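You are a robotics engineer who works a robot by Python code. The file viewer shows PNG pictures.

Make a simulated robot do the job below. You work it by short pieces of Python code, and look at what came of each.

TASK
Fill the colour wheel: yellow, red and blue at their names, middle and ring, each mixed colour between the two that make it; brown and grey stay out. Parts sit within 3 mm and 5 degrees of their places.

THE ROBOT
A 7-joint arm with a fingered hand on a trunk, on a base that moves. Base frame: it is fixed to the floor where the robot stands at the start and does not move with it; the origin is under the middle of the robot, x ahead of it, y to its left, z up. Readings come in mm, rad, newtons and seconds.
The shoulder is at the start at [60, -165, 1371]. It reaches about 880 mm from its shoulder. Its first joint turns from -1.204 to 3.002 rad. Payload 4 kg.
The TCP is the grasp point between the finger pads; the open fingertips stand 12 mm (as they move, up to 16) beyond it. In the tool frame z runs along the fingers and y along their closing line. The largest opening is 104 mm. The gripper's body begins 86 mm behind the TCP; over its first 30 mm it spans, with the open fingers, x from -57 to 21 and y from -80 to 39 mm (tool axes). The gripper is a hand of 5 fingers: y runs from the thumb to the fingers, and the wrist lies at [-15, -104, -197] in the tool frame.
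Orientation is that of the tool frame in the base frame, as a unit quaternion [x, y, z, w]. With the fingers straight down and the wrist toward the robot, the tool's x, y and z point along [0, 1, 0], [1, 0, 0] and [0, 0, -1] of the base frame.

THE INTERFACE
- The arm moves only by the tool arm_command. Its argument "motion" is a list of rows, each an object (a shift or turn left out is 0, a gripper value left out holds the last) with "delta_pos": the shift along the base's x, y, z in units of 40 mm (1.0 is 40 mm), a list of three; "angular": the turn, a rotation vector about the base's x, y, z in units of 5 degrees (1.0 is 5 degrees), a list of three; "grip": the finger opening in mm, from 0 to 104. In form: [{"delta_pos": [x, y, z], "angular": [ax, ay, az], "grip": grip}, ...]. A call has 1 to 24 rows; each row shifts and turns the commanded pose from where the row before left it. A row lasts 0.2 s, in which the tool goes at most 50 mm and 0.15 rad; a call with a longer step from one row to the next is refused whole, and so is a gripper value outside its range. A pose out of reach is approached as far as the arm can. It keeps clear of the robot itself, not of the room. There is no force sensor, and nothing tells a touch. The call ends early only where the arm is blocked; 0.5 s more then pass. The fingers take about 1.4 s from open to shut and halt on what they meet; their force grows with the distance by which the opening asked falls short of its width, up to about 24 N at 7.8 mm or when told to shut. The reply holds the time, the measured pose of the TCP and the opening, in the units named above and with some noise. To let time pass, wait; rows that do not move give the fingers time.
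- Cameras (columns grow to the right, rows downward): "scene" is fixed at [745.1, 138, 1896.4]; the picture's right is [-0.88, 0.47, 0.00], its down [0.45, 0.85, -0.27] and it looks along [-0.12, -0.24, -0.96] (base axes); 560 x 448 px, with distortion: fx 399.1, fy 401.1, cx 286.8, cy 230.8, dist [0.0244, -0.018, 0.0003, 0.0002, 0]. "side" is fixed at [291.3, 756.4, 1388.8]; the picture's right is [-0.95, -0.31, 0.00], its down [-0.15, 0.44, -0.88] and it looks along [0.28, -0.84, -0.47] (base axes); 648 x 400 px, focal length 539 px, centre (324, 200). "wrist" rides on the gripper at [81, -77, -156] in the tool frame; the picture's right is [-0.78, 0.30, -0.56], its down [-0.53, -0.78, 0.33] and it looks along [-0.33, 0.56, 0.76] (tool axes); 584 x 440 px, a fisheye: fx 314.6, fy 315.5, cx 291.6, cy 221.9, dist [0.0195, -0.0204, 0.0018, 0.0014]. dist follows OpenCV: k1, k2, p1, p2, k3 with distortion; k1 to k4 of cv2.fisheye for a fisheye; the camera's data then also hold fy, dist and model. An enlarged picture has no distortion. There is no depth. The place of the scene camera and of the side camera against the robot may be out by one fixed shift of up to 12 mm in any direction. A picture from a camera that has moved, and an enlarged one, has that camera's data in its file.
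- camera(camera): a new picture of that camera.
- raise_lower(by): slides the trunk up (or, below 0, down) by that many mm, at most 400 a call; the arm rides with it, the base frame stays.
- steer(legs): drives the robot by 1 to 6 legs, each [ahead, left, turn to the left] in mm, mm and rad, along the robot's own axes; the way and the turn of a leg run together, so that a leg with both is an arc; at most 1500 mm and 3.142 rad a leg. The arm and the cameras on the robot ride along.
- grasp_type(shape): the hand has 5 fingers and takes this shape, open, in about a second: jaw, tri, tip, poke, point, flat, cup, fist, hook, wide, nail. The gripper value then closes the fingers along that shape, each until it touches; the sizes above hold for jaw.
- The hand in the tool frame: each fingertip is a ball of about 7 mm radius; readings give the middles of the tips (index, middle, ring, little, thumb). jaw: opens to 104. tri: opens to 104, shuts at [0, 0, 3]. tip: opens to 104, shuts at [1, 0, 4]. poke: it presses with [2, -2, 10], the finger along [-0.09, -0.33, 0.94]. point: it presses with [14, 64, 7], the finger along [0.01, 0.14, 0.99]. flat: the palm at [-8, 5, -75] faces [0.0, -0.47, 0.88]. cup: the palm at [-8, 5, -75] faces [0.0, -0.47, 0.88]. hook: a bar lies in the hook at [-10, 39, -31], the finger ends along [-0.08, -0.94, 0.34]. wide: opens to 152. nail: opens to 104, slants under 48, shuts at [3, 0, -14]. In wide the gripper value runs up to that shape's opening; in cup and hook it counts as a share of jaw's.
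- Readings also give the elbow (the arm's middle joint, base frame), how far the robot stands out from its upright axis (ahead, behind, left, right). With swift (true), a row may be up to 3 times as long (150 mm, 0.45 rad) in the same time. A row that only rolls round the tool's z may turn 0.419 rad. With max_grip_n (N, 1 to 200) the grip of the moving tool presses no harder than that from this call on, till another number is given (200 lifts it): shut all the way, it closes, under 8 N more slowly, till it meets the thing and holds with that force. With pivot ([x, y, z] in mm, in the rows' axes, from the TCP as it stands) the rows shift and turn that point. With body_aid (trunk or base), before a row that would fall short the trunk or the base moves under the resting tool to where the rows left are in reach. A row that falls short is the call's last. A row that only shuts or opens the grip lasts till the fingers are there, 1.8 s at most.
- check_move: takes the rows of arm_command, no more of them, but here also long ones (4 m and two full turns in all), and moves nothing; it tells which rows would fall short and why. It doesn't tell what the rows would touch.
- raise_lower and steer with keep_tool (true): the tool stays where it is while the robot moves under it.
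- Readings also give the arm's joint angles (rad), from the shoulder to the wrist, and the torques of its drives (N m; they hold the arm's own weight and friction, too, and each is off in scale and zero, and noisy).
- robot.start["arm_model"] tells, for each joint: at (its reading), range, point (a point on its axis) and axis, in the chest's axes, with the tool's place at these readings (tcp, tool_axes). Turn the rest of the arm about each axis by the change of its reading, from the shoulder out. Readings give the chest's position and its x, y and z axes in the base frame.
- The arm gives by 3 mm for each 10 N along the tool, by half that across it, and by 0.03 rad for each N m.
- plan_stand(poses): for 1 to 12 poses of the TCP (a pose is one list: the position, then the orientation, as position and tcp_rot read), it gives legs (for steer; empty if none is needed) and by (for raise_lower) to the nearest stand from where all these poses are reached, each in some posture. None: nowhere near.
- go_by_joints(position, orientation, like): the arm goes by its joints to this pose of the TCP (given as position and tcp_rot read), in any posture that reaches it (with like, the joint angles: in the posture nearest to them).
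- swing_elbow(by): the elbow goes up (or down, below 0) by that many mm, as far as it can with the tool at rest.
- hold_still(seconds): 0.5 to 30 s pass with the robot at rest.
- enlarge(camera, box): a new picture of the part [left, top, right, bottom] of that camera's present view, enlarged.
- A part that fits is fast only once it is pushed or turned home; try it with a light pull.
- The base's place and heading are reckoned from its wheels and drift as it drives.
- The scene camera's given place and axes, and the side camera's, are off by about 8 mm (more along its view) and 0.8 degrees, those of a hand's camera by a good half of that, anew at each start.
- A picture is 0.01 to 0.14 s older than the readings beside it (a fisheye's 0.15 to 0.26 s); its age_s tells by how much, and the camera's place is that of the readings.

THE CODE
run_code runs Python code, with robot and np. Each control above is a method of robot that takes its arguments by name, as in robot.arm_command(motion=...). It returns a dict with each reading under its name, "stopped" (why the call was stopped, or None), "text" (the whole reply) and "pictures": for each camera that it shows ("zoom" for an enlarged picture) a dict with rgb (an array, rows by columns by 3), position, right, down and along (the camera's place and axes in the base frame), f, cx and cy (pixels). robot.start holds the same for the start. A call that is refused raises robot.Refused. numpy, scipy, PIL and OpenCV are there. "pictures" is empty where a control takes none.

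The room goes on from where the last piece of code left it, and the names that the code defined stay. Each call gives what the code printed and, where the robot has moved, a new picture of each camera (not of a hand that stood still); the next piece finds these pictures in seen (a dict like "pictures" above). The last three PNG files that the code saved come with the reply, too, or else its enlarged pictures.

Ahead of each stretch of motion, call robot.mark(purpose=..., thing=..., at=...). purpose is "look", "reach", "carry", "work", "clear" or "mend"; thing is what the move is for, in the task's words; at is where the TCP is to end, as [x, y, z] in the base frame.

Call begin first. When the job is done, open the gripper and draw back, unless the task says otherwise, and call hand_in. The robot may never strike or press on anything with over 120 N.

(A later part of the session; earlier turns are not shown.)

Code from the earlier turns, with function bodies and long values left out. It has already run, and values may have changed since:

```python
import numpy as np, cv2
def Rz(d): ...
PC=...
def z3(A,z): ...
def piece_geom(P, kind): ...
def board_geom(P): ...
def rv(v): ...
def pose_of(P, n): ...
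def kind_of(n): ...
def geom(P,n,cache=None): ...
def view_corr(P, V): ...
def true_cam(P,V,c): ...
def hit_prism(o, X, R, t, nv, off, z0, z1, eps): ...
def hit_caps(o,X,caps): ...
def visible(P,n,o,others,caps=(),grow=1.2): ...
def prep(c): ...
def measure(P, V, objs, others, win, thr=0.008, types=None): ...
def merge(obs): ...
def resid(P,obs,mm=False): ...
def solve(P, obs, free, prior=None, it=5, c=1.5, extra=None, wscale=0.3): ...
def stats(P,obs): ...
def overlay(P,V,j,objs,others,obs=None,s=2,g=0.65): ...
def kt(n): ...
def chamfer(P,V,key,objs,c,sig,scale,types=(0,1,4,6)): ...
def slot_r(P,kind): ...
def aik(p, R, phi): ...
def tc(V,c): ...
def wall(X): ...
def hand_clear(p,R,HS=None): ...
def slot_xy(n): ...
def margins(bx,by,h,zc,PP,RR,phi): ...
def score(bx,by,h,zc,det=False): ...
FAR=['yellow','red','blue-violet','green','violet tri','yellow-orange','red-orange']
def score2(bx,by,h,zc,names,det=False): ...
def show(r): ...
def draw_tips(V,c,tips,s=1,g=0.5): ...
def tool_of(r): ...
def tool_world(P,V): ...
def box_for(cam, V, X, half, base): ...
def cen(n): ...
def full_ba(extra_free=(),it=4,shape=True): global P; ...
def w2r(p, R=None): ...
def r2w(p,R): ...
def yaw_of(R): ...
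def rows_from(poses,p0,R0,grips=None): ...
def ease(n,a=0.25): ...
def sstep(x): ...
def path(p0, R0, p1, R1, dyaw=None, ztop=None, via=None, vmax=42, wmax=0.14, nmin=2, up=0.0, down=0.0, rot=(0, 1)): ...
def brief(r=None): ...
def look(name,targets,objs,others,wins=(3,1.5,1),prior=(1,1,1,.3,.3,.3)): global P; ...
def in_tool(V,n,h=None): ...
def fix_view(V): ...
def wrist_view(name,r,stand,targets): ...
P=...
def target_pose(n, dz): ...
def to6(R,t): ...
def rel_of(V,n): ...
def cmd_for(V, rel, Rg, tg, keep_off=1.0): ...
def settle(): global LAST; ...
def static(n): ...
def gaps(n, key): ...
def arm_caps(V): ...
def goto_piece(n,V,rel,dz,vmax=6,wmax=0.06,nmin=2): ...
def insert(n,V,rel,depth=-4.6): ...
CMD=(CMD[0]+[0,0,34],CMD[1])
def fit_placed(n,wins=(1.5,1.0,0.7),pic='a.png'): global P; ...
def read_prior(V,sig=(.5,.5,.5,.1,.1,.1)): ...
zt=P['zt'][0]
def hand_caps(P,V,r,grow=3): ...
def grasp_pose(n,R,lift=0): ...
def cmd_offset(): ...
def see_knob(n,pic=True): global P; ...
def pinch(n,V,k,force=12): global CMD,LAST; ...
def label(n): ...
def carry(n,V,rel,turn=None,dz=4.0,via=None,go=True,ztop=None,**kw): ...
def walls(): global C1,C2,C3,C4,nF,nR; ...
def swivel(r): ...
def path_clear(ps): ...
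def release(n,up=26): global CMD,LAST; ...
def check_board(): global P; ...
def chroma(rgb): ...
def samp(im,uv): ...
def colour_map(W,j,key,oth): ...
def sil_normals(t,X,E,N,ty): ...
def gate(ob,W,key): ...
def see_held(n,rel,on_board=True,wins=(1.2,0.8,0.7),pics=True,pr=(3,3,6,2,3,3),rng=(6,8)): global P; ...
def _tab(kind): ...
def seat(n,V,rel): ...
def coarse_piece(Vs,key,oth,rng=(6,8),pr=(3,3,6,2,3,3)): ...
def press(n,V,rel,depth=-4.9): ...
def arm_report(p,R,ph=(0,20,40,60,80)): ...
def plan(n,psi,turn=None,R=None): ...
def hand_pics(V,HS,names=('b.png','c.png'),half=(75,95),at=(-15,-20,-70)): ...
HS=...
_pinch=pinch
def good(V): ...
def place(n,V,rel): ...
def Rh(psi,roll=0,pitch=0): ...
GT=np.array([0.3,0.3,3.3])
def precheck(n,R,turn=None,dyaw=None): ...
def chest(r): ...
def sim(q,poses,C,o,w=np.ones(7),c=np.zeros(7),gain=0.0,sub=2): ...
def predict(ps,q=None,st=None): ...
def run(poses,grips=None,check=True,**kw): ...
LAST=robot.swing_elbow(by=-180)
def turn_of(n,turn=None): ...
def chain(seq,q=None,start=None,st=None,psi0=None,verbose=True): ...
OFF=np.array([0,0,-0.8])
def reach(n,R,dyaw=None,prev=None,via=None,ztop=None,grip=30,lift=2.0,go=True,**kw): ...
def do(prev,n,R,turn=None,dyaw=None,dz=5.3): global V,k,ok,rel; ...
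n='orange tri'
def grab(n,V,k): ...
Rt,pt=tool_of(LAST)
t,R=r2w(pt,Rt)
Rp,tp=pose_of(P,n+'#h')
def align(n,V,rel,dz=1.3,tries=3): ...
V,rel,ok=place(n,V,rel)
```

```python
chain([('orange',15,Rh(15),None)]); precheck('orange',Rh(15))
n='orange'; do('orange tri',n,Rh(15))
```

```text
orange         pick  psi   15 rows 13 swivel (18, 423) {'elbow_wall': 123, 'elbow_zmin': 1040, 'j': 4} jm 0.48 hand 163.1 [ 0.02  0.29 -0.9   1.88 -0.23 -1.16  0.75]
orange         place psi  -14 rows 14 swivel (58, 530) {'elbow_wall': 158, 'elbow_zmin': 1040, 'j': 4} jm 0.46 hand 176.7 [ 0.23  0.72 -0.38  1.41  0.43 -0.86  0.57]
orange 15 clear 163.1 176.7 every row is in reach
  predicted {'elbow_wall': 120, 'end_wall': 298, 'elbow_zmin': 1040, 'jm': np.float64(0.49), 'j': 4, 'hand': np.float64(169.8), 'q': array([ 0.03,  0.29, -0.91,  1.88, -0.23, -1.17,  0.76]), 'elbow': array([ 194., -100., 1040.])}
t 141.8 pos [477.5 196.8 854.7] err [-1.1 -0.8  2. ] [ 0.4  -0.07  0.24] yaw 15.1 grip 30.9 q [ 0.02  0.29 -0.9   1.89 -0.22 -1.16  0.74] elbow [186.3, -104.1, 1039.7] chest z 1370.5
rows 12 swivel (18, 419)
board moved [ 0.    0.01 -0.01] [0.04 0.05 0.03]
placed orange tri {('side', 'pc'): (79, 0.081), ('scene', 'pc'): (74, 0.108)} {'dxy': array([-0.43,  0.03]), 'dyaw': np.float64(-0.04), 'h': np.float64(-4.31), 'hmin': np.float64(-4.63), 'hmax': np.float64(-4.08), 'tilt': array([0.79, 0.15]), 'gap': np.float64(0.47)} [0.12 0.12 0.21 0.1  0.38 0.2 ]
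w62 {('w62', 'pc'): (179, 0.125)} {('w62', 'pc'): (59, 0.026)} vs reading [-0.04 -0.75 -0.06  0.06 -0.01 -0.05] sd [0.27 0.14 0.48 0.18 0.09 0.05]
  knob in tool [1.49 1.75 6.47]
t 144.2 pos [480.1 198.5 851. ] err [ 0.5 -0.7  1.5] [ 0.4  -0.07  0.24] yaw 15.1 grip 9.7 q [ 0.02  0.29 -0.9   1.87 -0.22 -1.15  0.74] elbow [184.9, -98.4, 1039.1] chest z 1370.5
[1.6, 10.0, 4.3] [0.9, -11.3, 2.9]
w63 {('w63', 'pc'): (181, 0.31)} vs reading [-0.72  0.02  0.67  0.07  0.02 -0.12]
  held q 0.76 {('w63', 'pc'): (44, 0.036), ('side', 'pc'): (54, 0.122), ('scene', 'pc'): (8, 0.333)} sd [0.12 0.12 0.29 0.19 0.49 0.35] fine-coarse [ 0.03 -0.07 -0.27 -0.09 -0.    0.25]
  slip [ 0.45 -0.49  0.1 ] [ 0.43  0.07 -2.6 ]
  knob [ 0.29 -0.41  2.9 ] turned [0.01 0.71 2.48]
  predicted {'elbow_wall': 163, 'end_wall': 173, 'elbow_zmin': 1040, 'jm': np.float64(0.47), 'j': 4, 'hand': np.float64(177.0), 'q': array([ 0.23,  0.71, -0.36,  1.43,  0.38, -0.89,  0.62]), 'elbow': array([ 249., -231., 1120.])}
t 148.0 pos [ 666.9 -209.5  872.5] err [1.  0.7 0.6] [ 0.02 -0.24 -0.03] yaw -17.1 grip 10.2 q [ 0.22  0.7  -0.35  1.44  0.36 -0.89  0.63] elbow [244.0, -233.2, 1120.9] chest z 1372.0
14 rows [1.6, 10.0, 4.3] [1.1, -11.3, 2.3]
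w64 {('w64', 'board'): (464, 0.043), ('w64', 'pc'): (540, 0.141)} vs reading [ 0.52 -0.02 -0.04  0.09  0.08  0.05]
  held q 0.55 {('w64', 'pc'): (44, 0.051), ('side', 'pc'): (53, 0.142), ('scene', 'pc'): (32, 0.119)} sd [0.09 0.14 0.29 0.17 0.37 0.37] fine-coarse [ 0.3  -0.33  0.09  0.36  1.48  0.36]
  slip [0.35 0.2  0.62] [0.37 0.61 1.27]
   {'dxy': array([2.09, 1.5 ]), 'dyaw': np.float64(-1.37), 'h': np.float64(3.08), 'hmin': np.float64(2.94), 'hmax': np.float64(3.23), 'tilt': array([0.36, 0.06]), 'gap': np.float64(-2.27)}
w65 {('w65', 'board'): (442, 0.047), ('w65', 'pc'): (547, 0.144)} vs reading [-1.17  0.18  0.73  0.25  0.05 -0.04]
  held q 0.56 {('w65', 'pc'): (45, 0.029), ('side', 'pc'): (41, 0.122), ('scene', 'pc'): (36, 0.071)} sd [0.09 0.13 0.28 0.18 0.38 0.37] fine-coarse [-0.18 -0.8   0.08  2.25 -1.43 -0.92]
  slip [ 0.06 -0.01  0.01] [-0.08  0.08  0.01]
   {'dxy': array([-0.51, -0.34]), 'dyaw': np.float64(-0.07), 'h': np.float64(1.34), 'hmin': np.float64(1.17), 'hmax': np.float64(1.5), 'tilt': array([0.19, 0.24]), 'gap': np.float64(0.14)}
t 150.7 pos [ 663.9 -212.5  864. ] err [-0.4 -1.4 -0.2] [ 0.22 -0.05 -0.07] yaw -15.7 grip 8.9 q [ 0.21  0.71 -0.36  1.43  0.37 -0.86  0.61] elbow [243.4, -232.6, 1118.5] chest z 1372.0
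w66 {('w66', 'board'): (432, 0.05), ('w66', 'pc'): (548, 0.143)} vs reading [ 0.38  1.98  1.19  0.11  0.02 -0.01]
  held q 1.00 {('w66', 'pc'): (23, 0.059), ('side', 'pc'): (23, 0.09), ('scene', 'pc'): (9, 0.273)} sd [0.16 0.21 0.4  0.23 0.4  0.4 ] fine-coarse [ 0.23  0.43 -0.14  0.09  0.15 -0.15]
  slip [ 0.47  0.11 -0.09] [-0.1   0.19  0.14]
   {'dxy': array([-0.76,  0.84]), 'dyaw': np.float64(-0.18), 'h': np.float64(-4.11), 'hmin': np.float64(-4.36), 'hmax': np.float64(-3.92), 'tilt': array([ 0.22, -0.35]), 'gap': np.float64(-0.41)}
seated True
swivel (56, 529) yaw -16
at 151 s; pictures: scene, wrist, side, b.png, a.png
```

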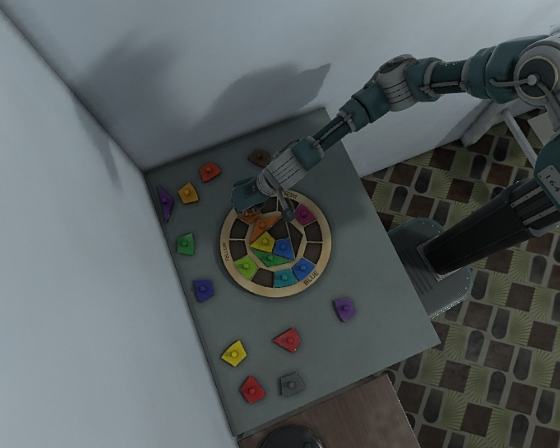

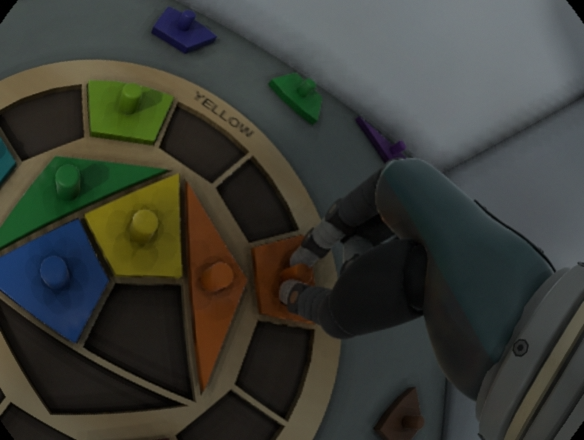

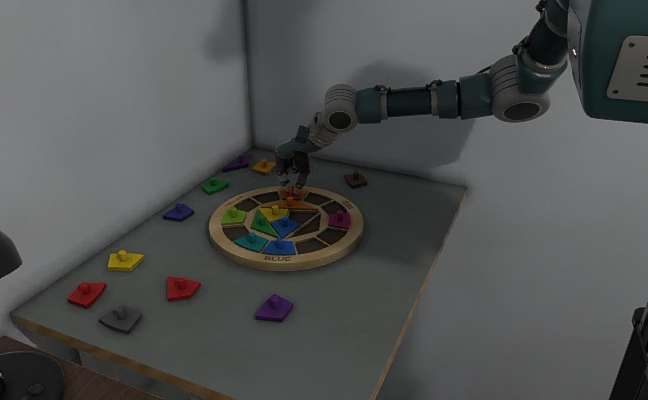

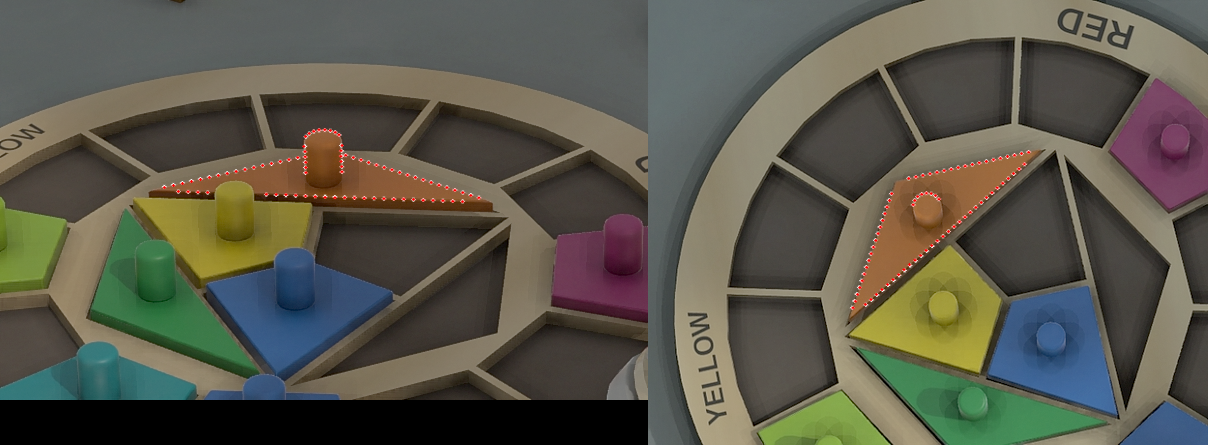

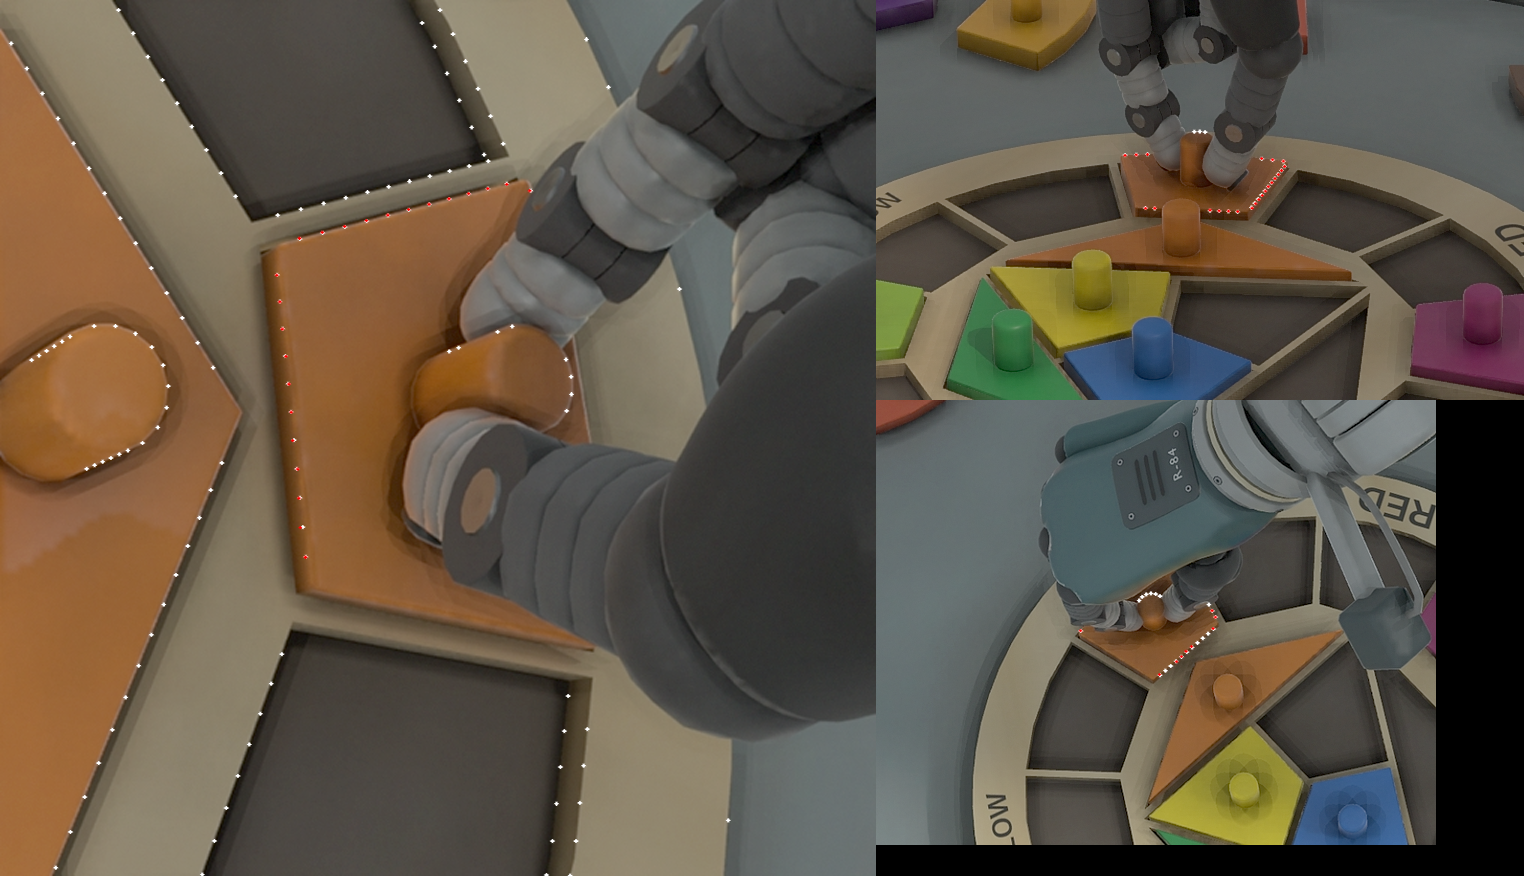

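```python
def q_at(p,R,phi_deg,st=None):
    C,o=chest(st or LAST); q,El,W,d=aik(((p-o)@C)[None],(C.T@R)[None],np.radians([phi_deg])); return q[0,0]
n='violet'
for psi in(-50,-65):
    pg,Rg=grasp_pose(n,Rh(psi)); pl,Rl=w2r(target_pose(n,17)[1],Rz(170)@Rh(psi))
    for ph0 in(15,25,35):
        b=path(pg,Rg,pl,Rl,dyaw=170,ztop=zt+76,up=0.1,down=0.1,wmax=0.144); print(psi,ph0,len(b),predict(b,q_at(pg,Rg,ph0)))
    precheck(n,Rh(psi),170)
```

```text
-50 15 24 {'elbow_wall': 110, 'end_wall': 150, 'elbow_zmin': 1043, 'jm': np.float64(0.22), 'j': 6, 'hand': np.float64(215.9), 'q': array([ 0.73,  0.86, -1.2 ,  1.29,  1.81, -1.29, -1.91]), 'elbow': array([ 334., -262., 1201.])}
-50 25 24 {'elbow_wall': 107, 'end_wall': 147, 'elbow_zmin': 1054, 'jm': np.float64(0.18), 'j': 6, 'hand': np.float64(215.9), 'q': array([ 0.84,  0.88, -1.39,  1.29,  1.91, -1.22, -1.93]), 'elbow': array([ 346., -266., 1221.])}
-50 35 24 {'elbow_wall': 110, 'end_wall': 148, 'elbow_zmin': 1068, 'jm': np.float64(0.15), 'j': 6, 'hand': np.float64(215.9), 'q': array([ 0.97,  0.89, -1.61,  1.29,  2.04, -1.14, -1.97]), 'elbow': array([ 361., -267., 1242.])}
violet -50 clear 181.9 215.8 every row is in reach
-65 15 24 {'elbow_wall': 100, 'end_wall': 131, 'elbow_zmin': 1050, 'jm': np.float64(0.08), 'j': 6, 'hand': np.float64(210.5), 'q': array([ 0.73,  0.94, -1.26,  1.37,  1.89, -1.09, -1.73]), 'elbow': array([ 319., -280., 1215.])}
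-65 25 24 {'elbow_wall': 100, 'end_wall': 129, 'elbow_zmin': 1060, 'jm': np.float64(0.04), 'j': 6, 'hand': np.float64(210.5), 'q': array([ 0.86,  0.96, -1.47,  1.37,  2.01, -1.01, -1.77]), 'elbow': array([ 333., -283., 1236.])}
-65 35 24 {'elbow_wall': 104, 'end_wall': 131, 'elbow_zmin': 1074, 'jm': np.float64(0.02), 'j': 6, 'hand': np.float64(210.5), 'q': array([ 1.01,  0.96, -1.71,  1.37,  2.15, -0.93, -1.82]), 'elbow': array([ 350., -283., 1257.])}
violet -65 clear 181.9 210.8 every row is in reach
at 151 s; pictures: scene, wrist, side
```

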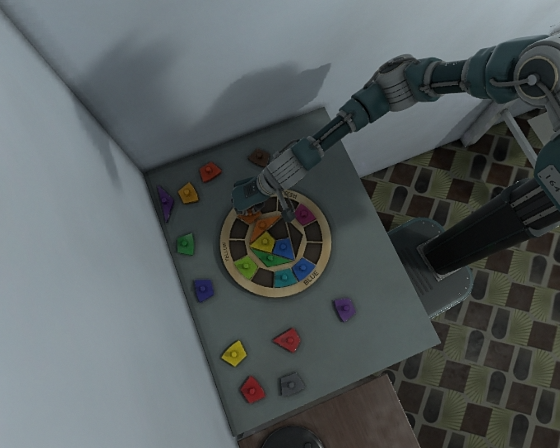

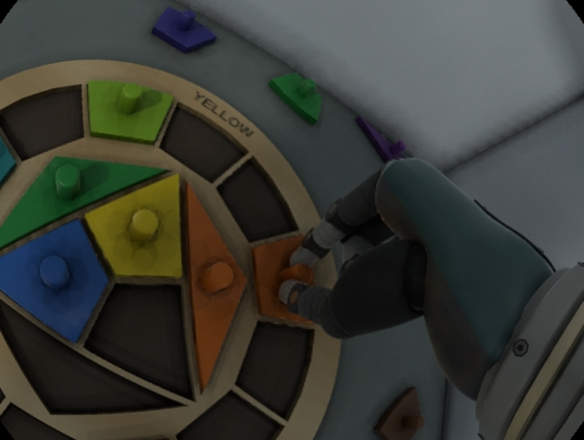

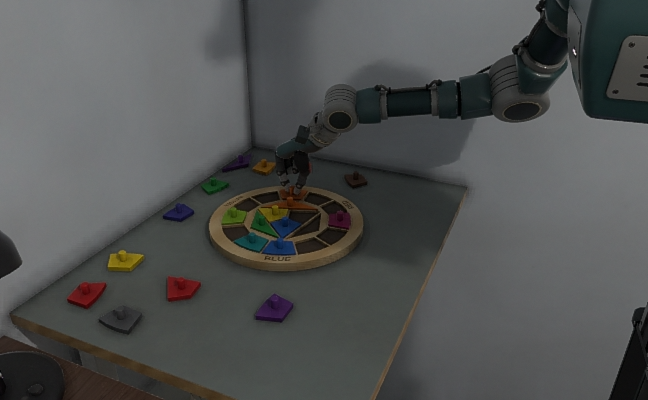

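```python
n='violet'; release('orange')
V,k=reach(n,Rh(-42),prev='orange')
assert np.abs(k[:2]).max()<4 and 2.5<k[2]<8,'knob off'
V,rel=grab(n,V,k)
for rot in((0,1),(0,0.85),(0,0.7)):
    ps=carry(n,V,rel,turn=170,dz=5.5,go=False,wmax=0.144,rot=rot); print(rot,len(ps),predict(ps))
```

```text
predicted {'elbow_wall': 166, 'end_wall': 393, 'elbow_zmin': 1036, 'jm': np.float64(0.34), 'j': 6, 'hand': np.float64(187.9), 'q': array([ 0.14,  0.01, -0.71,  1.58, -0.54, -1.58,  1.41]), 'elbow': array([ 232.,   -8., 1036.])}
t 156.0 pos [558.6 138.5 854.3] err [-2.7  0.3  1.7] [-0.11  0.03  0.03] yaw -42.1 grip 29.4 q [ 0.16  0.05 -0.76  1.6  -0.5  -1.61  1.45] elbow [236.7, -20.1, 1035.7] chest z 1371.1
rows 12 swivel (12, 489)
board moved [0.02 0.01 0.  ] [0.05 0.06 0.04]
placed orange {('side', 'pc'): (1, 0.001), ('scene', 'pc'): (45, 0.115)} {'dxy': array([-0.73,  0.23]), 'dyaw': np.float64(-0.37), 'h': np.float64(-4.7), 'hmin': np.float64(-4.93), 'hmax': np.float64(-4.51), 'tilt': array([ 0.16, -0.37]), 'gap': np.float64(-0.21)} [0.2  0.31 0.53 0.65 0.8  0.85]
w67 {('w67', 'board'): (259, 0.096), ('w67', 'pc'): (542, 0.126)} {('w67', 'pc'): (59, 0.059)} vs reading [ 0.38  0.25  0.82  0.23 -0.01  0.02] sd [0.08 0.11 0.18 0.02 0.05 0.02]
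  knob in tool [1.49 2.41 6.99]
t 158.3 pos [561.2 138.5 852.7] err [-2.5  0.8  3.8] [-0.06 -0.07  0.03] yaw -42.1 grip 5.5 q [ 0.16  0.05 -0.76  1.58 -0.5  -1.6   1.45] elbow [237.1, -19.9, 1037.0] chest z 1371.1
[1.0, 9.1, 4.2] [-0.3, -13.7, 3.2]
w68 {('w68', 'board'): (257, 0.113), ('w68', 'pc'): (598, 0.181)} vs reading [ 1.   -0.78 -0.74  0.12 -0.05 -0.02]
  held q 0.82 {('w68', 'pc'): (41, 0.062), ('side', 'pc'): (57, 0.092), ('scene', 'pc'): (15, 0.099)} sd [0.1  0.12 0.3  0.15 0.27 0.39] fine-coarse [ 0.14 -0.06  0.07 -0.12 -0.   -0.4 ]
  slip [ 0.44  0.44 -0.42] [0.05 0.16 0.03]
  knob [ 0.59 -1.25  4.15] turned [-0.05  0.82 -0.05]
(0, 1) 23 {'elbow_wall': 119, 'end_wall': 161, 'elbow_zmin': 1038, 'jm': np.float64(0.33), 'j': 6, 'hand': np.float64(215.4), 'q': array([ 0.71,  0.82, -1.12,  1.28,  1.72, -1.43, -1.99]), 'elbow': array([ 339., -251., 1191.])}
(0, 0.85) 24 {'elbow_wall': 129, 'end_wall': 161, 'elbow_zmin': 1038, 'jm': np.float64(0.33), 'j': 6, 'hand': np.float64(215.4), 'q': array([ 0.72,  0.82, -1.13,  1.28,  1.73, -1.43, -1.99]), 'elbow': array([ 339., -252., 1193.])}
(0, 0.7) 25 {'elbow_wall': 140, 'end_wall': 161, 'elbow_zmin': 1038, 'jm': np.float64(0.34), 'j': 6, 'hand': np.float64(215.4), 'q': array([ 0.72,  0.83, -1.14,  1.28,  1.73, -1.42, -1.99]), 'elbow': array([ 340., -252., 1194.])}
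at 158 s; pictures: scene, wrist, side, b.png, a.png
```

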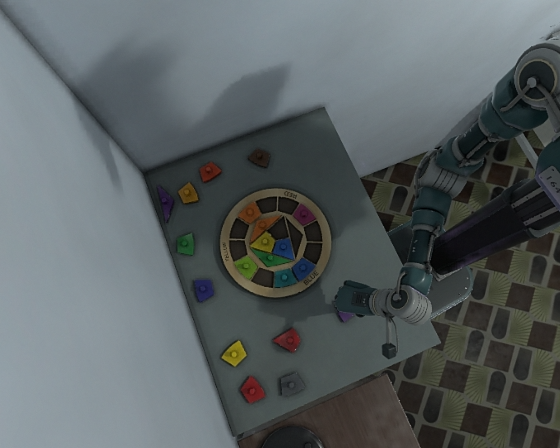

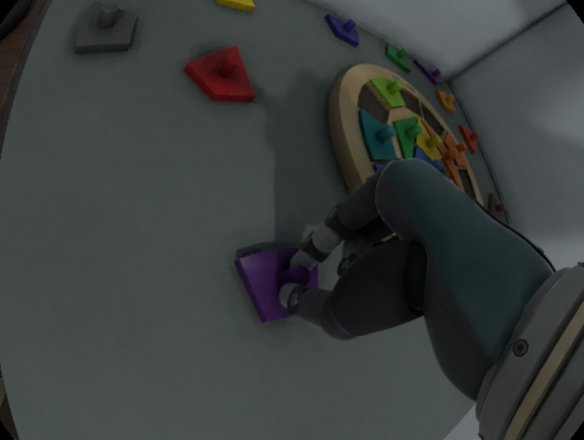

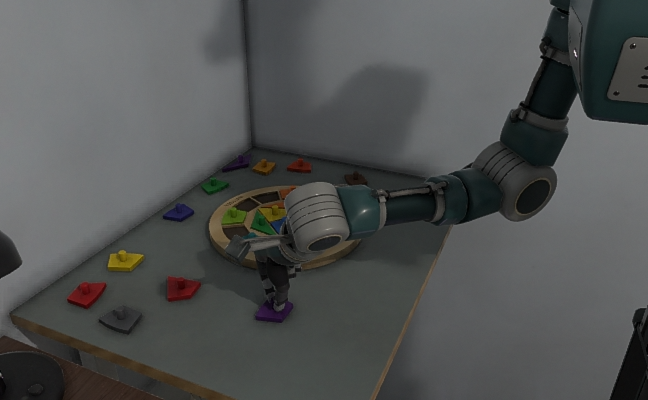

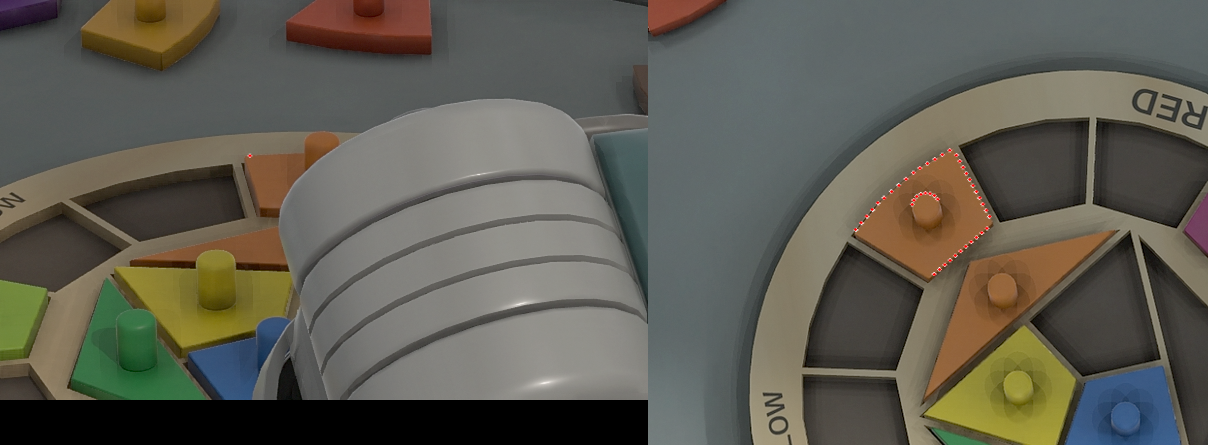

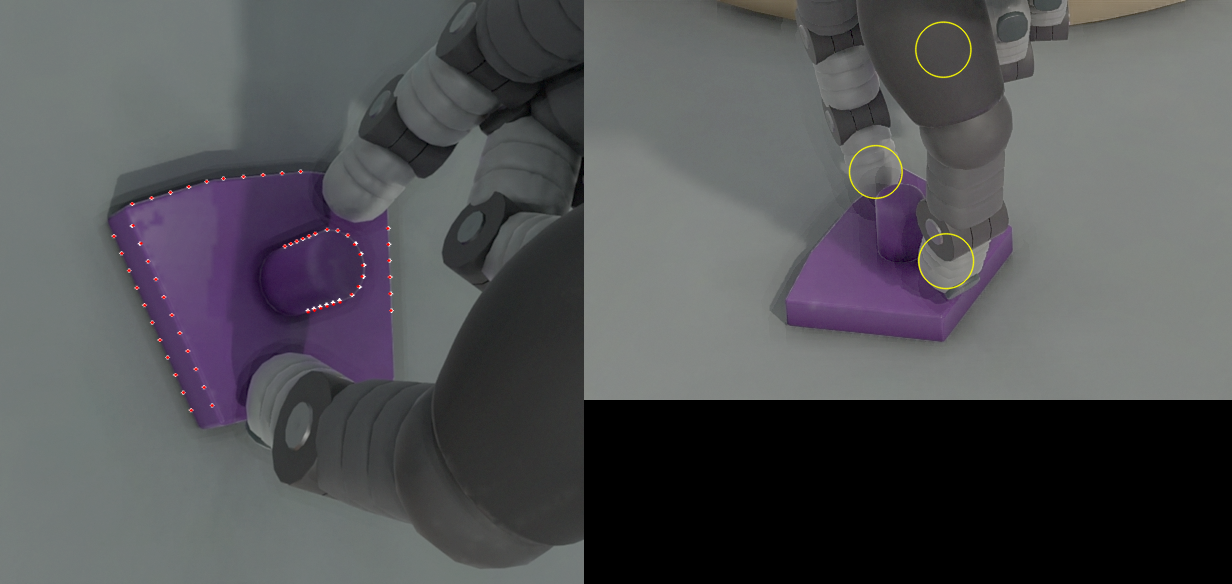

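```python
def carry(n,V,rel,turn=None,dz=5.0,via=None,go=True,ztop=None,**kw):
    Rg,tg=target_pose(n,dz); p1,R1=cmd_for(V,rel,Rg,tg,keep_off=0.0); p1=p1+OFF
    d=(P['board'][2]+PC[n][4]-P['p_'+n+'#h'][2]+180)%360-180
    if turn is not None: d+=360*round((turn-d)/360)
    ps=path(CMD[0],CMD[1],p1,R1,dyaw=d,ztop=ztop or zt+76,via=via,**{**dict(up=0.1,down=0.1),**kw})
    if not go: return ps
    robot.mark(purpose='carry',thing=label(n),at=(p1-[0,0,dz+4.6]).round(1).tolist())
    run(ps); settle(); brief(); print(len(ps),'rows',LAST['fingertips'][0],LAST['fingertips'][4])
    return see_held(n,rel,wins=(1.5,1.0,0.8,0.6))
V,rel=carry(n,V,rel,turn=170,dz=5,wmax=0.144,rot=(0,0.85))
V,rel,ok=place(n,V,rel); print('swivel',swivel(LAST),'yaw',round(yaw_of(CMD[1])))
```

```text
predicted {'elbow_wall': 129, 'end_wall': 159, 'elbow_zmin': 1038, 'jm': np.float64(0.33), 'j': 6, 'hand': np.float64(215.0), 'q': array([ 0.71,  0.83, -1.13,  1.29,  1.73, -1.42, -1.99]), 'elbow': array([ 338., -254., 1194.])}
t 164.1 pos [534.3 -79.  875.4] err [-1.6 -0.3  1. ] [-0.03  0.28  0.35] yaw 128.6 grip 5.6 q [ 0.72  0.83 -1.13  1.31  1.73 -1.43 -1.97] elbow [334.0, -259.1, 1193.4] chest z 1371.0
24 rows [0.6, 8.9, 4.9] [0.9, -14.3, 3.2]
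w69 {('w69', 'board'): (216, 0.049), ('w69', 'pc'): (223, 0.195)} vs reading [ 0.54 -0.61 -0.26  0.13 -0.17 -0.2 ]
  held q 0.72 {('w69', 'pc'): (37, 0.037), ('side', 'pc'): (62, 0.091)} sd [0.1  0.14 0.27 0.09 0.33 0.34] fine-coarse [-0.06 -0.19 -0.38 -0.23 -1.06 -1.06]
  slip [ 1.23 -0.81  0.54] [2.07 0.38 0.14]
   {'dxy': array([-1.53, -2.29]), 'dyaw': np.float64(-0.0), 'h': np.float64(4.42), 'hmin': np.float64(3.23), 'hmax': np.float64(5.45), 'tilt': array([-1.76, -0.89]), 'gap': np.float64(-1.61)}
w70 {('w70', 'board'): (189, 0.053), ('w70', 'pc'): (215, 0.177)} vs reading [-0.64  0.05  0.37  0.03 -0.05 -0.06]
  held q 0.60 {('w70', 'pc'): (33, 0.044), ('side', 'pc'): (57, 0.064)} sd [0.09 0.14 0.27 0.08 0.3  0.32] fine-coarse [ 0.   -0.65 -0.42 -0.47 -1.52 -1.35]
  slip [ 0.03 -0.03  0.02] [ 0.19  0.11 -0.02]
   {'dxy': array([-0.83, -0.28]), 'dyaw': np.float64(-0.05), 'h': np.float64(1.06), 'hmin': np.float64(0.95), 'hmax': np.float64(1.2), 'tilt': array([-0.21,  0.1 ]), 'gap': np.float64(-0.15)}
t 167.0 pos [537.4 -77.3 865.9] err [-1.1 -0.4  0.2] [0.2  0.15 0.08] yaw 128.4 grip 5.6 q [ 0.71  0.8  -1.12  1.24  1.76 -1.44 -2.03] elbow [333.6, -252.7, 1187.4] chest z 1371.0
w71 {('w71', 'board'): (184, 0.063), ('w71', 'pc'): (214, 0.188)} vs reading [-0.56 -0.45  0.3  -0.23  0.19 -0.03]
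  held q 1.00 {('w71', 'pc'): (15, 0.037), ('side', 'pc'): (32, 0.066)} sd [0.1  0.17 0.38 0.14 0.33 0.39] fine-coarse [-0.12 -0.26 -0.15  0.31 -0.13  0.33]
  slip [ 0.25 -0.12 -0.32] [-0.1   0.33  0.17]
   {'dxy': array([-0.06, -0.02]), 'dyaw': np.float64(-0.18), 'h': np.float64(-4.31), 'hmin': np.float64(-4.57), 'hmax': np.float64(-4.01), 'tilt': array([-0.27,  0.42]), 'gap': np.float64(0.53)}
seated True
swivel (82, 563) yaw 128
at 167 s; pictures: scene, wrist, side, a.png
```

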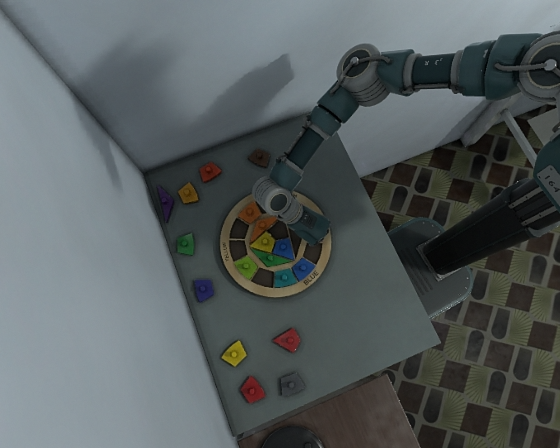

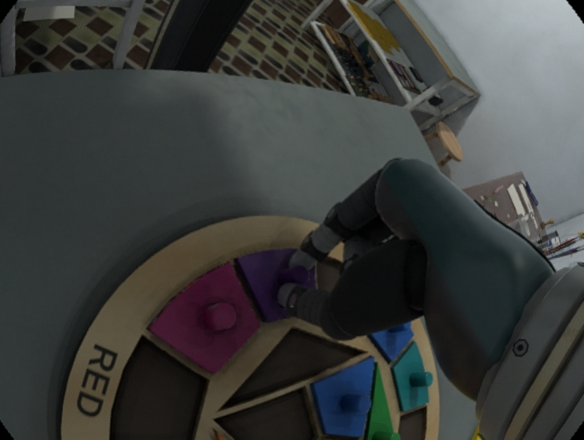

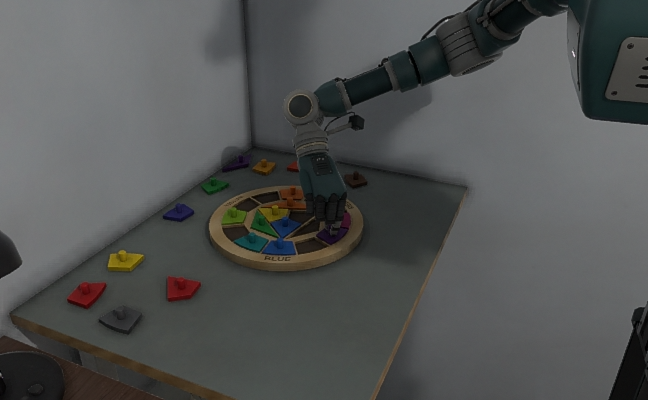

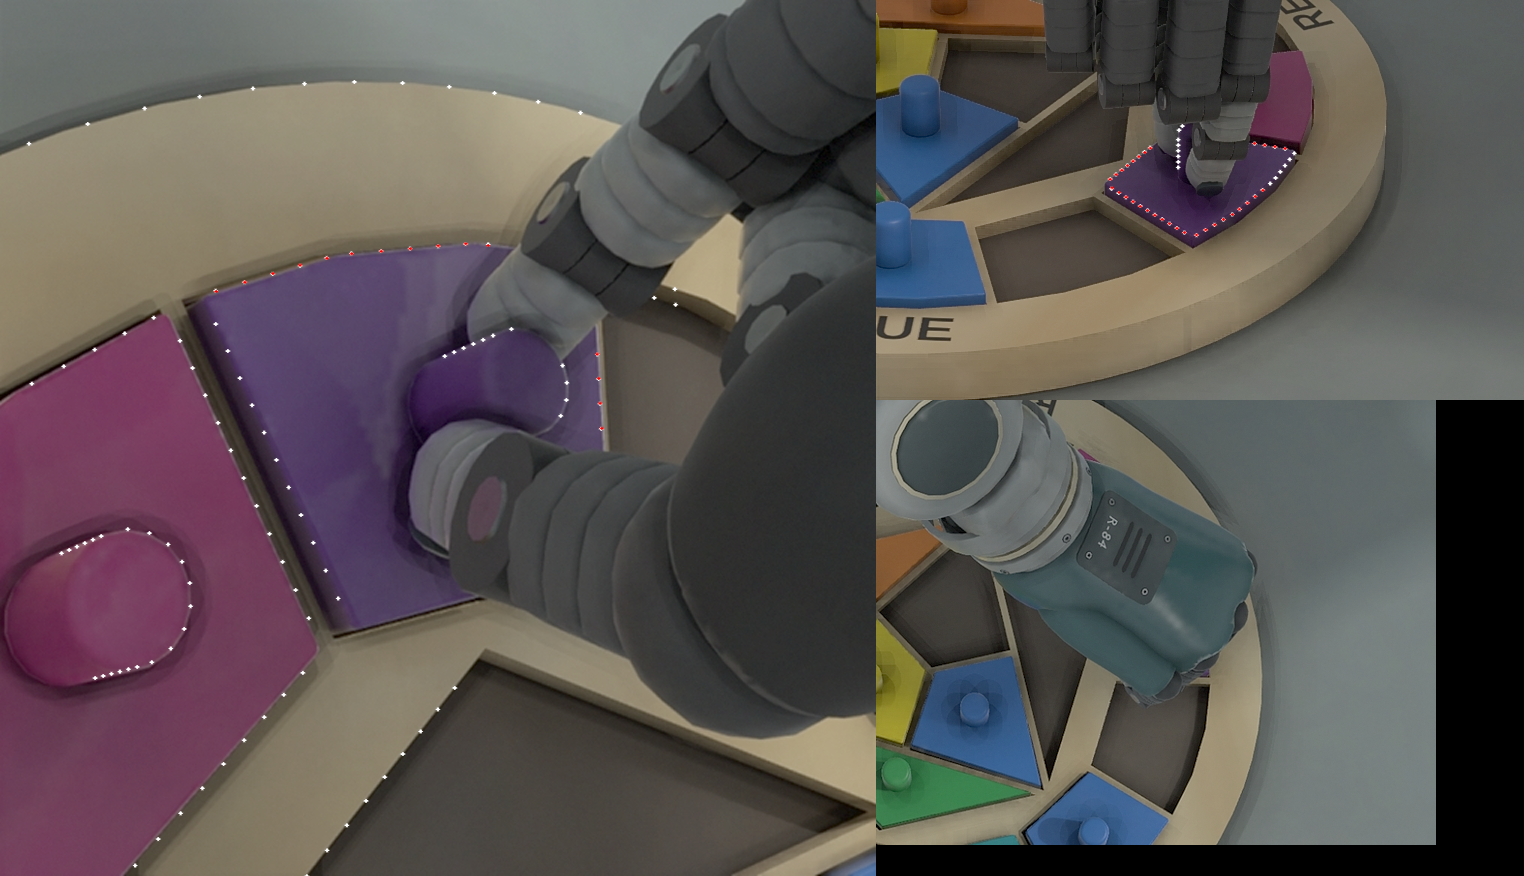

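```python
q_,e_,w_=chain([('red kite',65,Rh(65),None)],psi0=128); precheck('red kite',Rh(65))
assert w_[0]>105 and w_[1]>0.15 and w_[2]>20
n='red kite'; do('violet',n,Rh(65),dz=5.5)
```

```text
red kite       pick  psi   65 rows 11 swivel (62, 620) {'elbow_wall': 163, 'elbow_zmin': 1158, 'j': 6} jm 0.57 hand 144.4 [ 0.85  0.28 -1.13  0.83  1.45 -0.78 -0.92]
red kite       place psi  -42 rows 17 swivel (64, 477) {'elbow_wall': 162, 'elbow_zmin': 1130, 'j': 6} jm 0.65 hand 144.4 [ 0.33  0.75 -0.77  1.65  0.11 -1.31  1.5 ]
red kite 65 clear 144.4 144.4 every row is in reach
  predicted {'elbow_wall': 158, 'end_wall': 330, 'elbow_zmin': 1158, 'jm': np.float64(0.56), 'j': 6, 'hand': np.float64(144.4), 'q': array([ 0.85,  0.27, -1.12,  0.84,  1.43, -0.79, -0.91]), 'elbow': array([ 428.,  -90., 1158.])}
t 172.1 pos [726.8 139.5 854.6] err [-1.4 -0.4  1.9] [ 0.34 -0.07  0.06] yaw 64.9 grip 30.8 q [ 0.85  0.28 -1.12  0.85  1.44 -0.78 -0.9 ] elbow [421.7, -97.9, 1159.2] chest z 1372.3
rows 11 swivel (62, 618)
board moved [0.01 0.   0.01] [0.05 0.06 0.04]
placed violet {('side', 'pc'): (65, 0.065)} {'dxy': array([ 0.23, -0.24]), 'dyaw': np.float64(-0.88), 'h': np.float64(-4.26), 'hmin': np.float64(-4.58), 'hmax': np.float64(-3.88), 'tilt': array([-0.38,  0.49]), 'gap': np.float64(0.07)} [0.28 0.81 0.53 0.52 0.31 0.34]
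w72 {('w72', 'board'): (20, 0.207), ('w72', 'pc'): (113, 0.073)} {('w72', 'pc'): (51, 0.041)} vs reading [ 0.02 -0.22  0.04  0.15 -0.01 -0.11] sd [0.19 0.09 0.28 0.15 0.22 0.09]
  knob in tool [-0.7   1.37  6.43]
t 174.5 pos [728.3 141.2 850.9] err [-1.2  0.7  1.3] [ 0.34 -0.07  0.06] yaw 64.9 grip 7.7 q [ 0.85  0.26 -1.12  0.82  1.44 -0.78 -0.92] elbow [424.6, -89.3, 1161.0] chest z 1372.3
[1.7, 8.0, 3.9] [-0.6, -13.6, 1.8]
w73 {('w73', 'board'): (21, 0.198), ('w73', 'pc'): (66, 0.093)} vs reading [ 0.72 -1.09  0.98  0.25  0.02 -0.11]
  held q 0.76 {('w73', 'pc'): (38, 0.07), ('side', 'pc'): (48, 0.116), ('scene', 'pc'): (3, 0.551)} sd [0.13 0.12 0.42 0.19 0.42 0.37] fine-coarse [ 0.26 -0.33 -0.36 -0.13 -0.35 -0.29]
  slip [ 1.68 -1.03  0.94] [ 1.    0.09 -5.82]
  knob [ 1.53 -2.92  3.61] turned [-1.77 -2.34  5.72]
  predicted {'elbow_wall': 173, 'end_wall': 182, 'elbow_zmin': 1121, 'jm': np.float64(0.58), 'j': 6, 'hand': np.float64(143.1), 'q': array([ 0.31,  0.7 , -0.72,  1.66,  0.06, -1.4 ,  1.55]), 'elbow': array([ 268., -224., 1121.])}
t 178.9 pos [ 616.3 -130.5  875.6] err [-1.8  1.4  1.3] [ 0.12 -0.04  0.13] yaw -48.5 grip 6.8 q [ 0.32  0.7  -0.74  1.67  0.06 -1.42  1.56] elbow [262.3, -226.9, 1122.0] chest z 1372.5
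17 rows [1.7, 8.0, 3.9] [2.0, -14.5, 2.3]
w74 {('w74', 'board'): (366, 0.042), ('w74', 'pc'): (554, 0.121)} vs reading [ 1.13  0.09  0.19  0.12  0.11 -0.09]
  held q 0.67 {('w74', 'pc'): (47, 0.069), ('side', 'pc'): (72, 0.145), ('scene', 'pc'): (36, 0.049)} sd [0.08 0.13 0.26 0.15 0.23 0.34] fine-coarse [ 0.6  -0.78 -0.01 -0.43  0.85  0.87]
  slip [1.48 0.35 0.44] [0.59 0.93 2.73]
   {'dxy': array([0.6 , 2.31]), 'dyaw': np.float64(-2.67), 'h': np.float64(5.73), 'hmin': np.float64(4.85), 'hmax': np.float64(6.33), 'tilt': array([ 1.33, -0.3 ]), 'gap': np.float64(-2.74)}
w75 {('w75', 'board'): (340, 0.038), ('w75', 'pc'): (533, 0.116)} vs reading [ 0.51 -0.22 -0.03  0.09  0.15 -0.06]
  held q 0.60 {('w75', 'pc'): (47, 0.043), ('side', 'pc'): (58, 0.125), ('scene', 'pc'): (36, 0.05)} sd [0.08 0.14 0.26 0.17 0.24 0.36] fine-coarse [ 0.4  -0.5   0.69 -0.08  1.72  0.81]
  slip [ 0.13 -0.1  -0.22] [-0.01  0.38 -0.1 ]
   {'dxy': array([ 0.19, -0.5 ]), 'dyaw': np.float64(0.05), 'h': np.float64(0.53), 'hmin': np.float64(0.24), 'hmax': np.float64(0.73), 'tilt': array([ 0.06, -0.45]), 'gap': np.float64(0.09)}
t 181.7 pos [ 615.9 -132.5  865. ] err [-1.9  0.7  0.1] [ 0.31 -0.21  0.18] yaw -45.8 grip 6.8 q [ 0.31  0.7  -0.75  1.65  0.04 -1.38  1.53] elbow [264.4, -228.0, 1119.7] chest z 1372.5
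w76 {('w76', 'board'): (334, 0.045), ('w76', 'pc'): (534, 0.115)} vs reading [ 0.92  0.13  0.77  0.09  0.12 -0.14]
  held q 1.00 {('w76', 'pc'): (16, 0.066), ('side', 'pc'): (41, 0.092), ('scene', 'pc'): (14, 0.242)} sd [0.2  0.22 0.43 0.26 0.3  0.48] fine-coarse [ 0.11  0.14  0.03  0.5  -0.68 -1.4 ]
  slip [ 0.17 -0.01 -0.51] [-1.46  0.53  0.01]
   {'dxy': array([-0.27,  0.19]), 'dyaw': np.float64(0.09), 'h': np.float64(-3.66), 'hmin': np.float64(-4.24), 'hmax': np.float64(-2.89), 'tilt': array([-0.32, -1.38]), 'gap': np.float64(0.32)}
seated True
swivel (60, 479) yaw -46
at 182 s; pictures: scene, wrist, side, b.png, a.png
```

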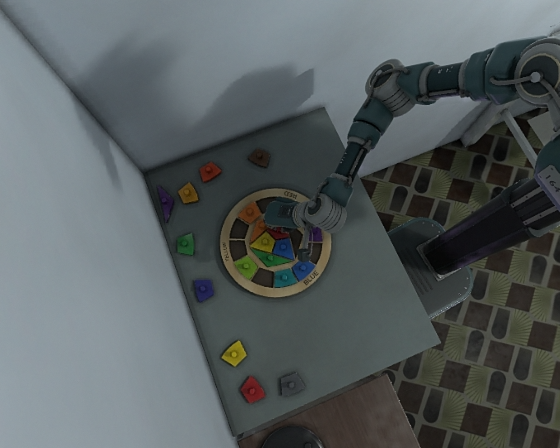

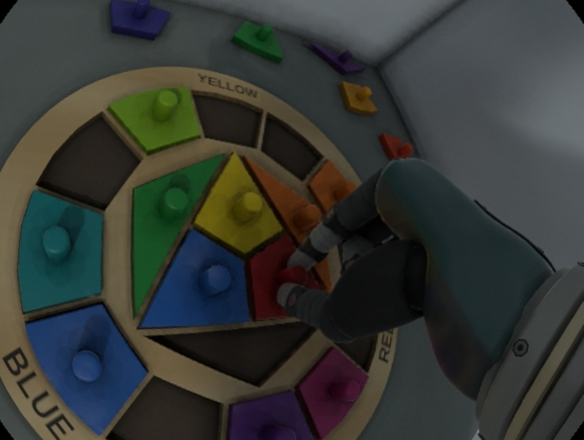

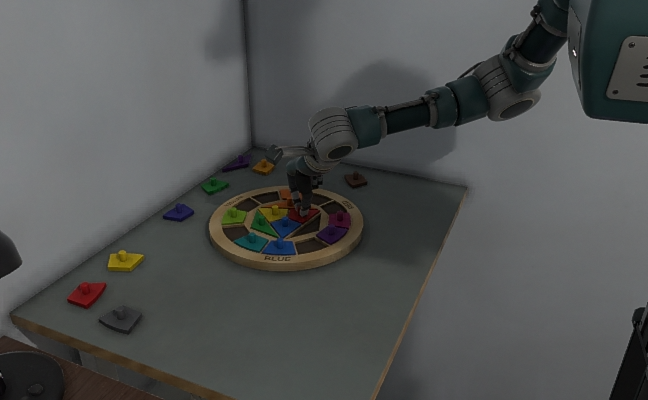

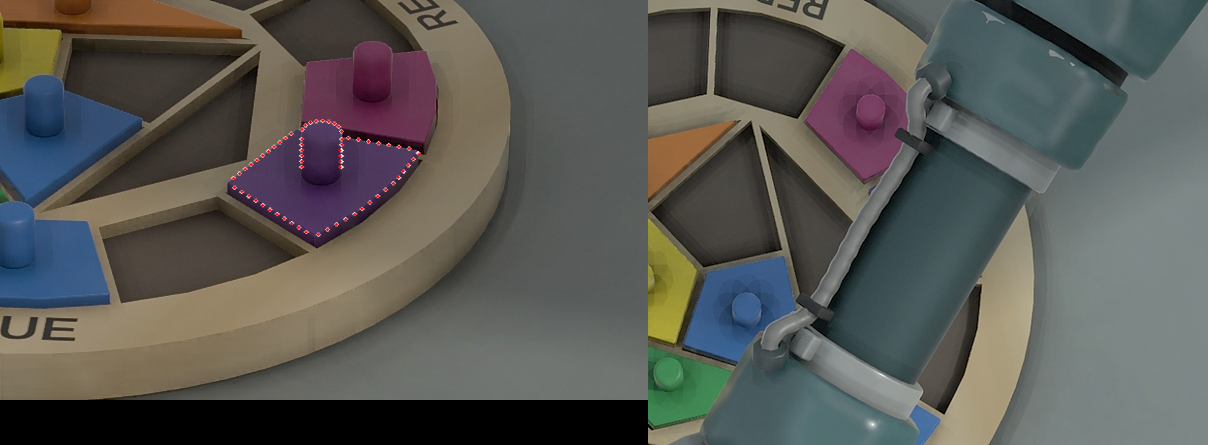

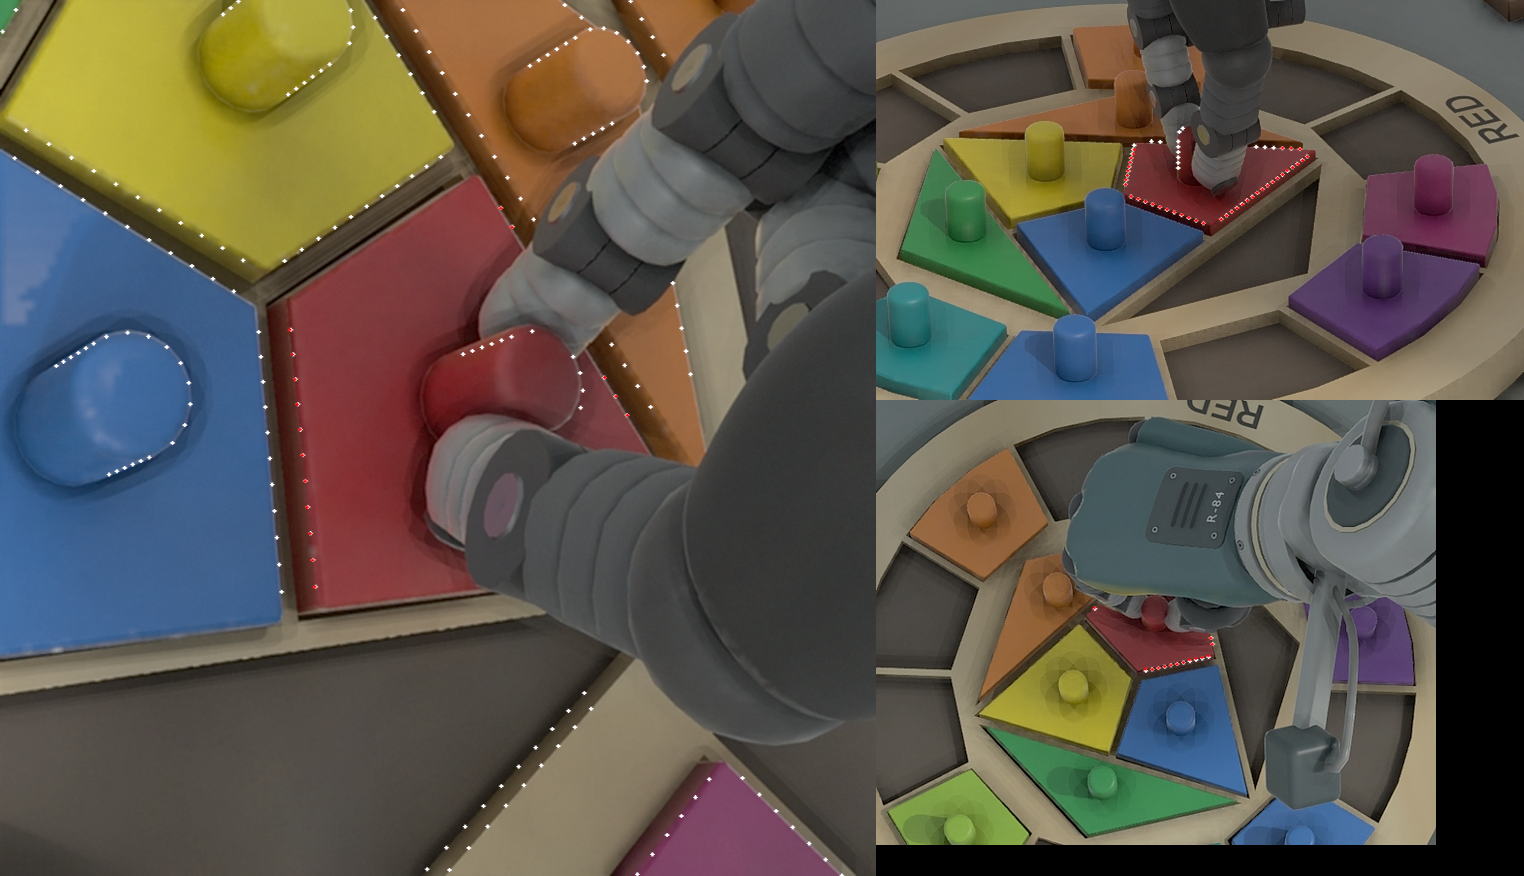

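```python
def low_clear(p,R):
    X=p+HS[:,:3]@R.T; z=X[:,2]-HS[:,3]-(p[2]+3.5); m=np.ones(len(HS),bool); m[[12,14,17]]=False; return z[m].min()
OPT={}
for n in FAR:
    OPT[n]={}; line=[]
    for psi in range(-110,131,10):
        best=None
        for pitch in range(-12,13,2):
            for roll in range(-30,31,3):
                c=abs(roll)/2.5+abs(pitch)
                if best is not None and c>=best[0]: continue
                R=Rh(psi,roll,pitch); p=np.r_[P['p_'+n][:2],zt+18]-R@GT
                if hand_clear(p,R)>=9 and low_clear(p,R)>8: best=(c,roll,pitch)
        if best: OPT[n][psi]=best; line.append('%d:(%d,%d)'%(psi,best[1],best[2]))
    print(n,round(turn_of(n)),' '.join(line))
```

```text
yellow 59 -110:(-24,0) -100:(-21,0) -90:(-15,0) -80:(-9,0) -70:(-3,0) -60:(0,0) -50:(0,0) -40:(0,0) -30:(0,0) -20:(0,0) -10:(0,0) 0:(0,0) 10:(0,0) 20:(0,0) 30:(0,0) 40:(6,0) 50:(6,0) 60:(9,0) 70:(6,0) 80:(6,0) 90:(9,0) 100:(12,0) 110:(18,0) 120:(27,0)
red 36 -110:(-21,0) -100:(-18,0) -90:(-12,0) -80:(-6,0) -70:(0,0) -60:(0,0) -50:(0,0) -40:(0,0) -30:(0,0) -20:(0,0) -10:(0,0) 0:(0,0) 10:(0,0) 20:(0,0) 30:(0,0) 40:(0,0) 50:(0,0) 60:(0,0) 70:(0,0) 80:(0,0) 90:(6,0) 100:(9,0) 110:(15,0) 120:(24,0) 130:(30,2)
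blue-violet 148 -100:(-24,0) -90:(-21,0) -80:(-15,0) -70:(-9,0) -60:(-3,0) -50:(0,0) -40:(-3,0) -30:(-6,0) -20:(0,-4) -10:(0,-4) 0:(0,-4) 10:(3,-4) 20:(12,-2) 30:(18,0) 40:(21,0) 50:(21,0) 60:(21,0) 70:(18,0) 80:(18,0) 90:(15,0) 100:(18,0) 110:(24,0) 120:(30,2)
green -112 -100:(-27,0) -90:(-21,0) -80:(-15,0) -70:(-12,0) -60:(-3,0) -50:(-6,0) -40:(-9,0) -30:(-15,-2) -20:(0,-10) -10:(0,-10) 0:(0,-8) 10:(3,-8) 20:(27,0) 30:(24,0) 40:(27,0) 50:(27,0) 60:(24,0) 70:(24,0) 80:(21,0) 90:(18,0) 100:(18,0) 110:(24,0) 120:(30,2)
violet tri -4 -100:(-30,-6) -90:(-24,0) -80:(-21,0) -70:(-15,0) -60:(-18,0) -50:(-27,-4) 40:(30,-10)
yellow-orange 135 -110:(-12,0) -100:(-9,0) -90:(-3,0) -80:(0,0) -70:(0,0) -60:(0,0) -50:(0,0) -40:(0,0) -30:(0,0) -20:(0,0) -10:(0,0) 0:(0,0) 10:(0,0) 20:(3,0) 30:(9,0) 40:(15,0) 50:(24,0) 60:(21,6)
red-orange 159 -110:(0,0) -100:(0,0) -90:(0,0) -80:(0,0) -70:(0,0) -60:(0,0) -50:(0,0) -40:(0,0) -30:(3,0) -20:(3,0) -10:(0,0) 0:(6,0) 10:(12,0) 20:(18,0) 30:(24,0) 40:(30,2)
at 182 s; pictures: none, as the robot has not moved
```

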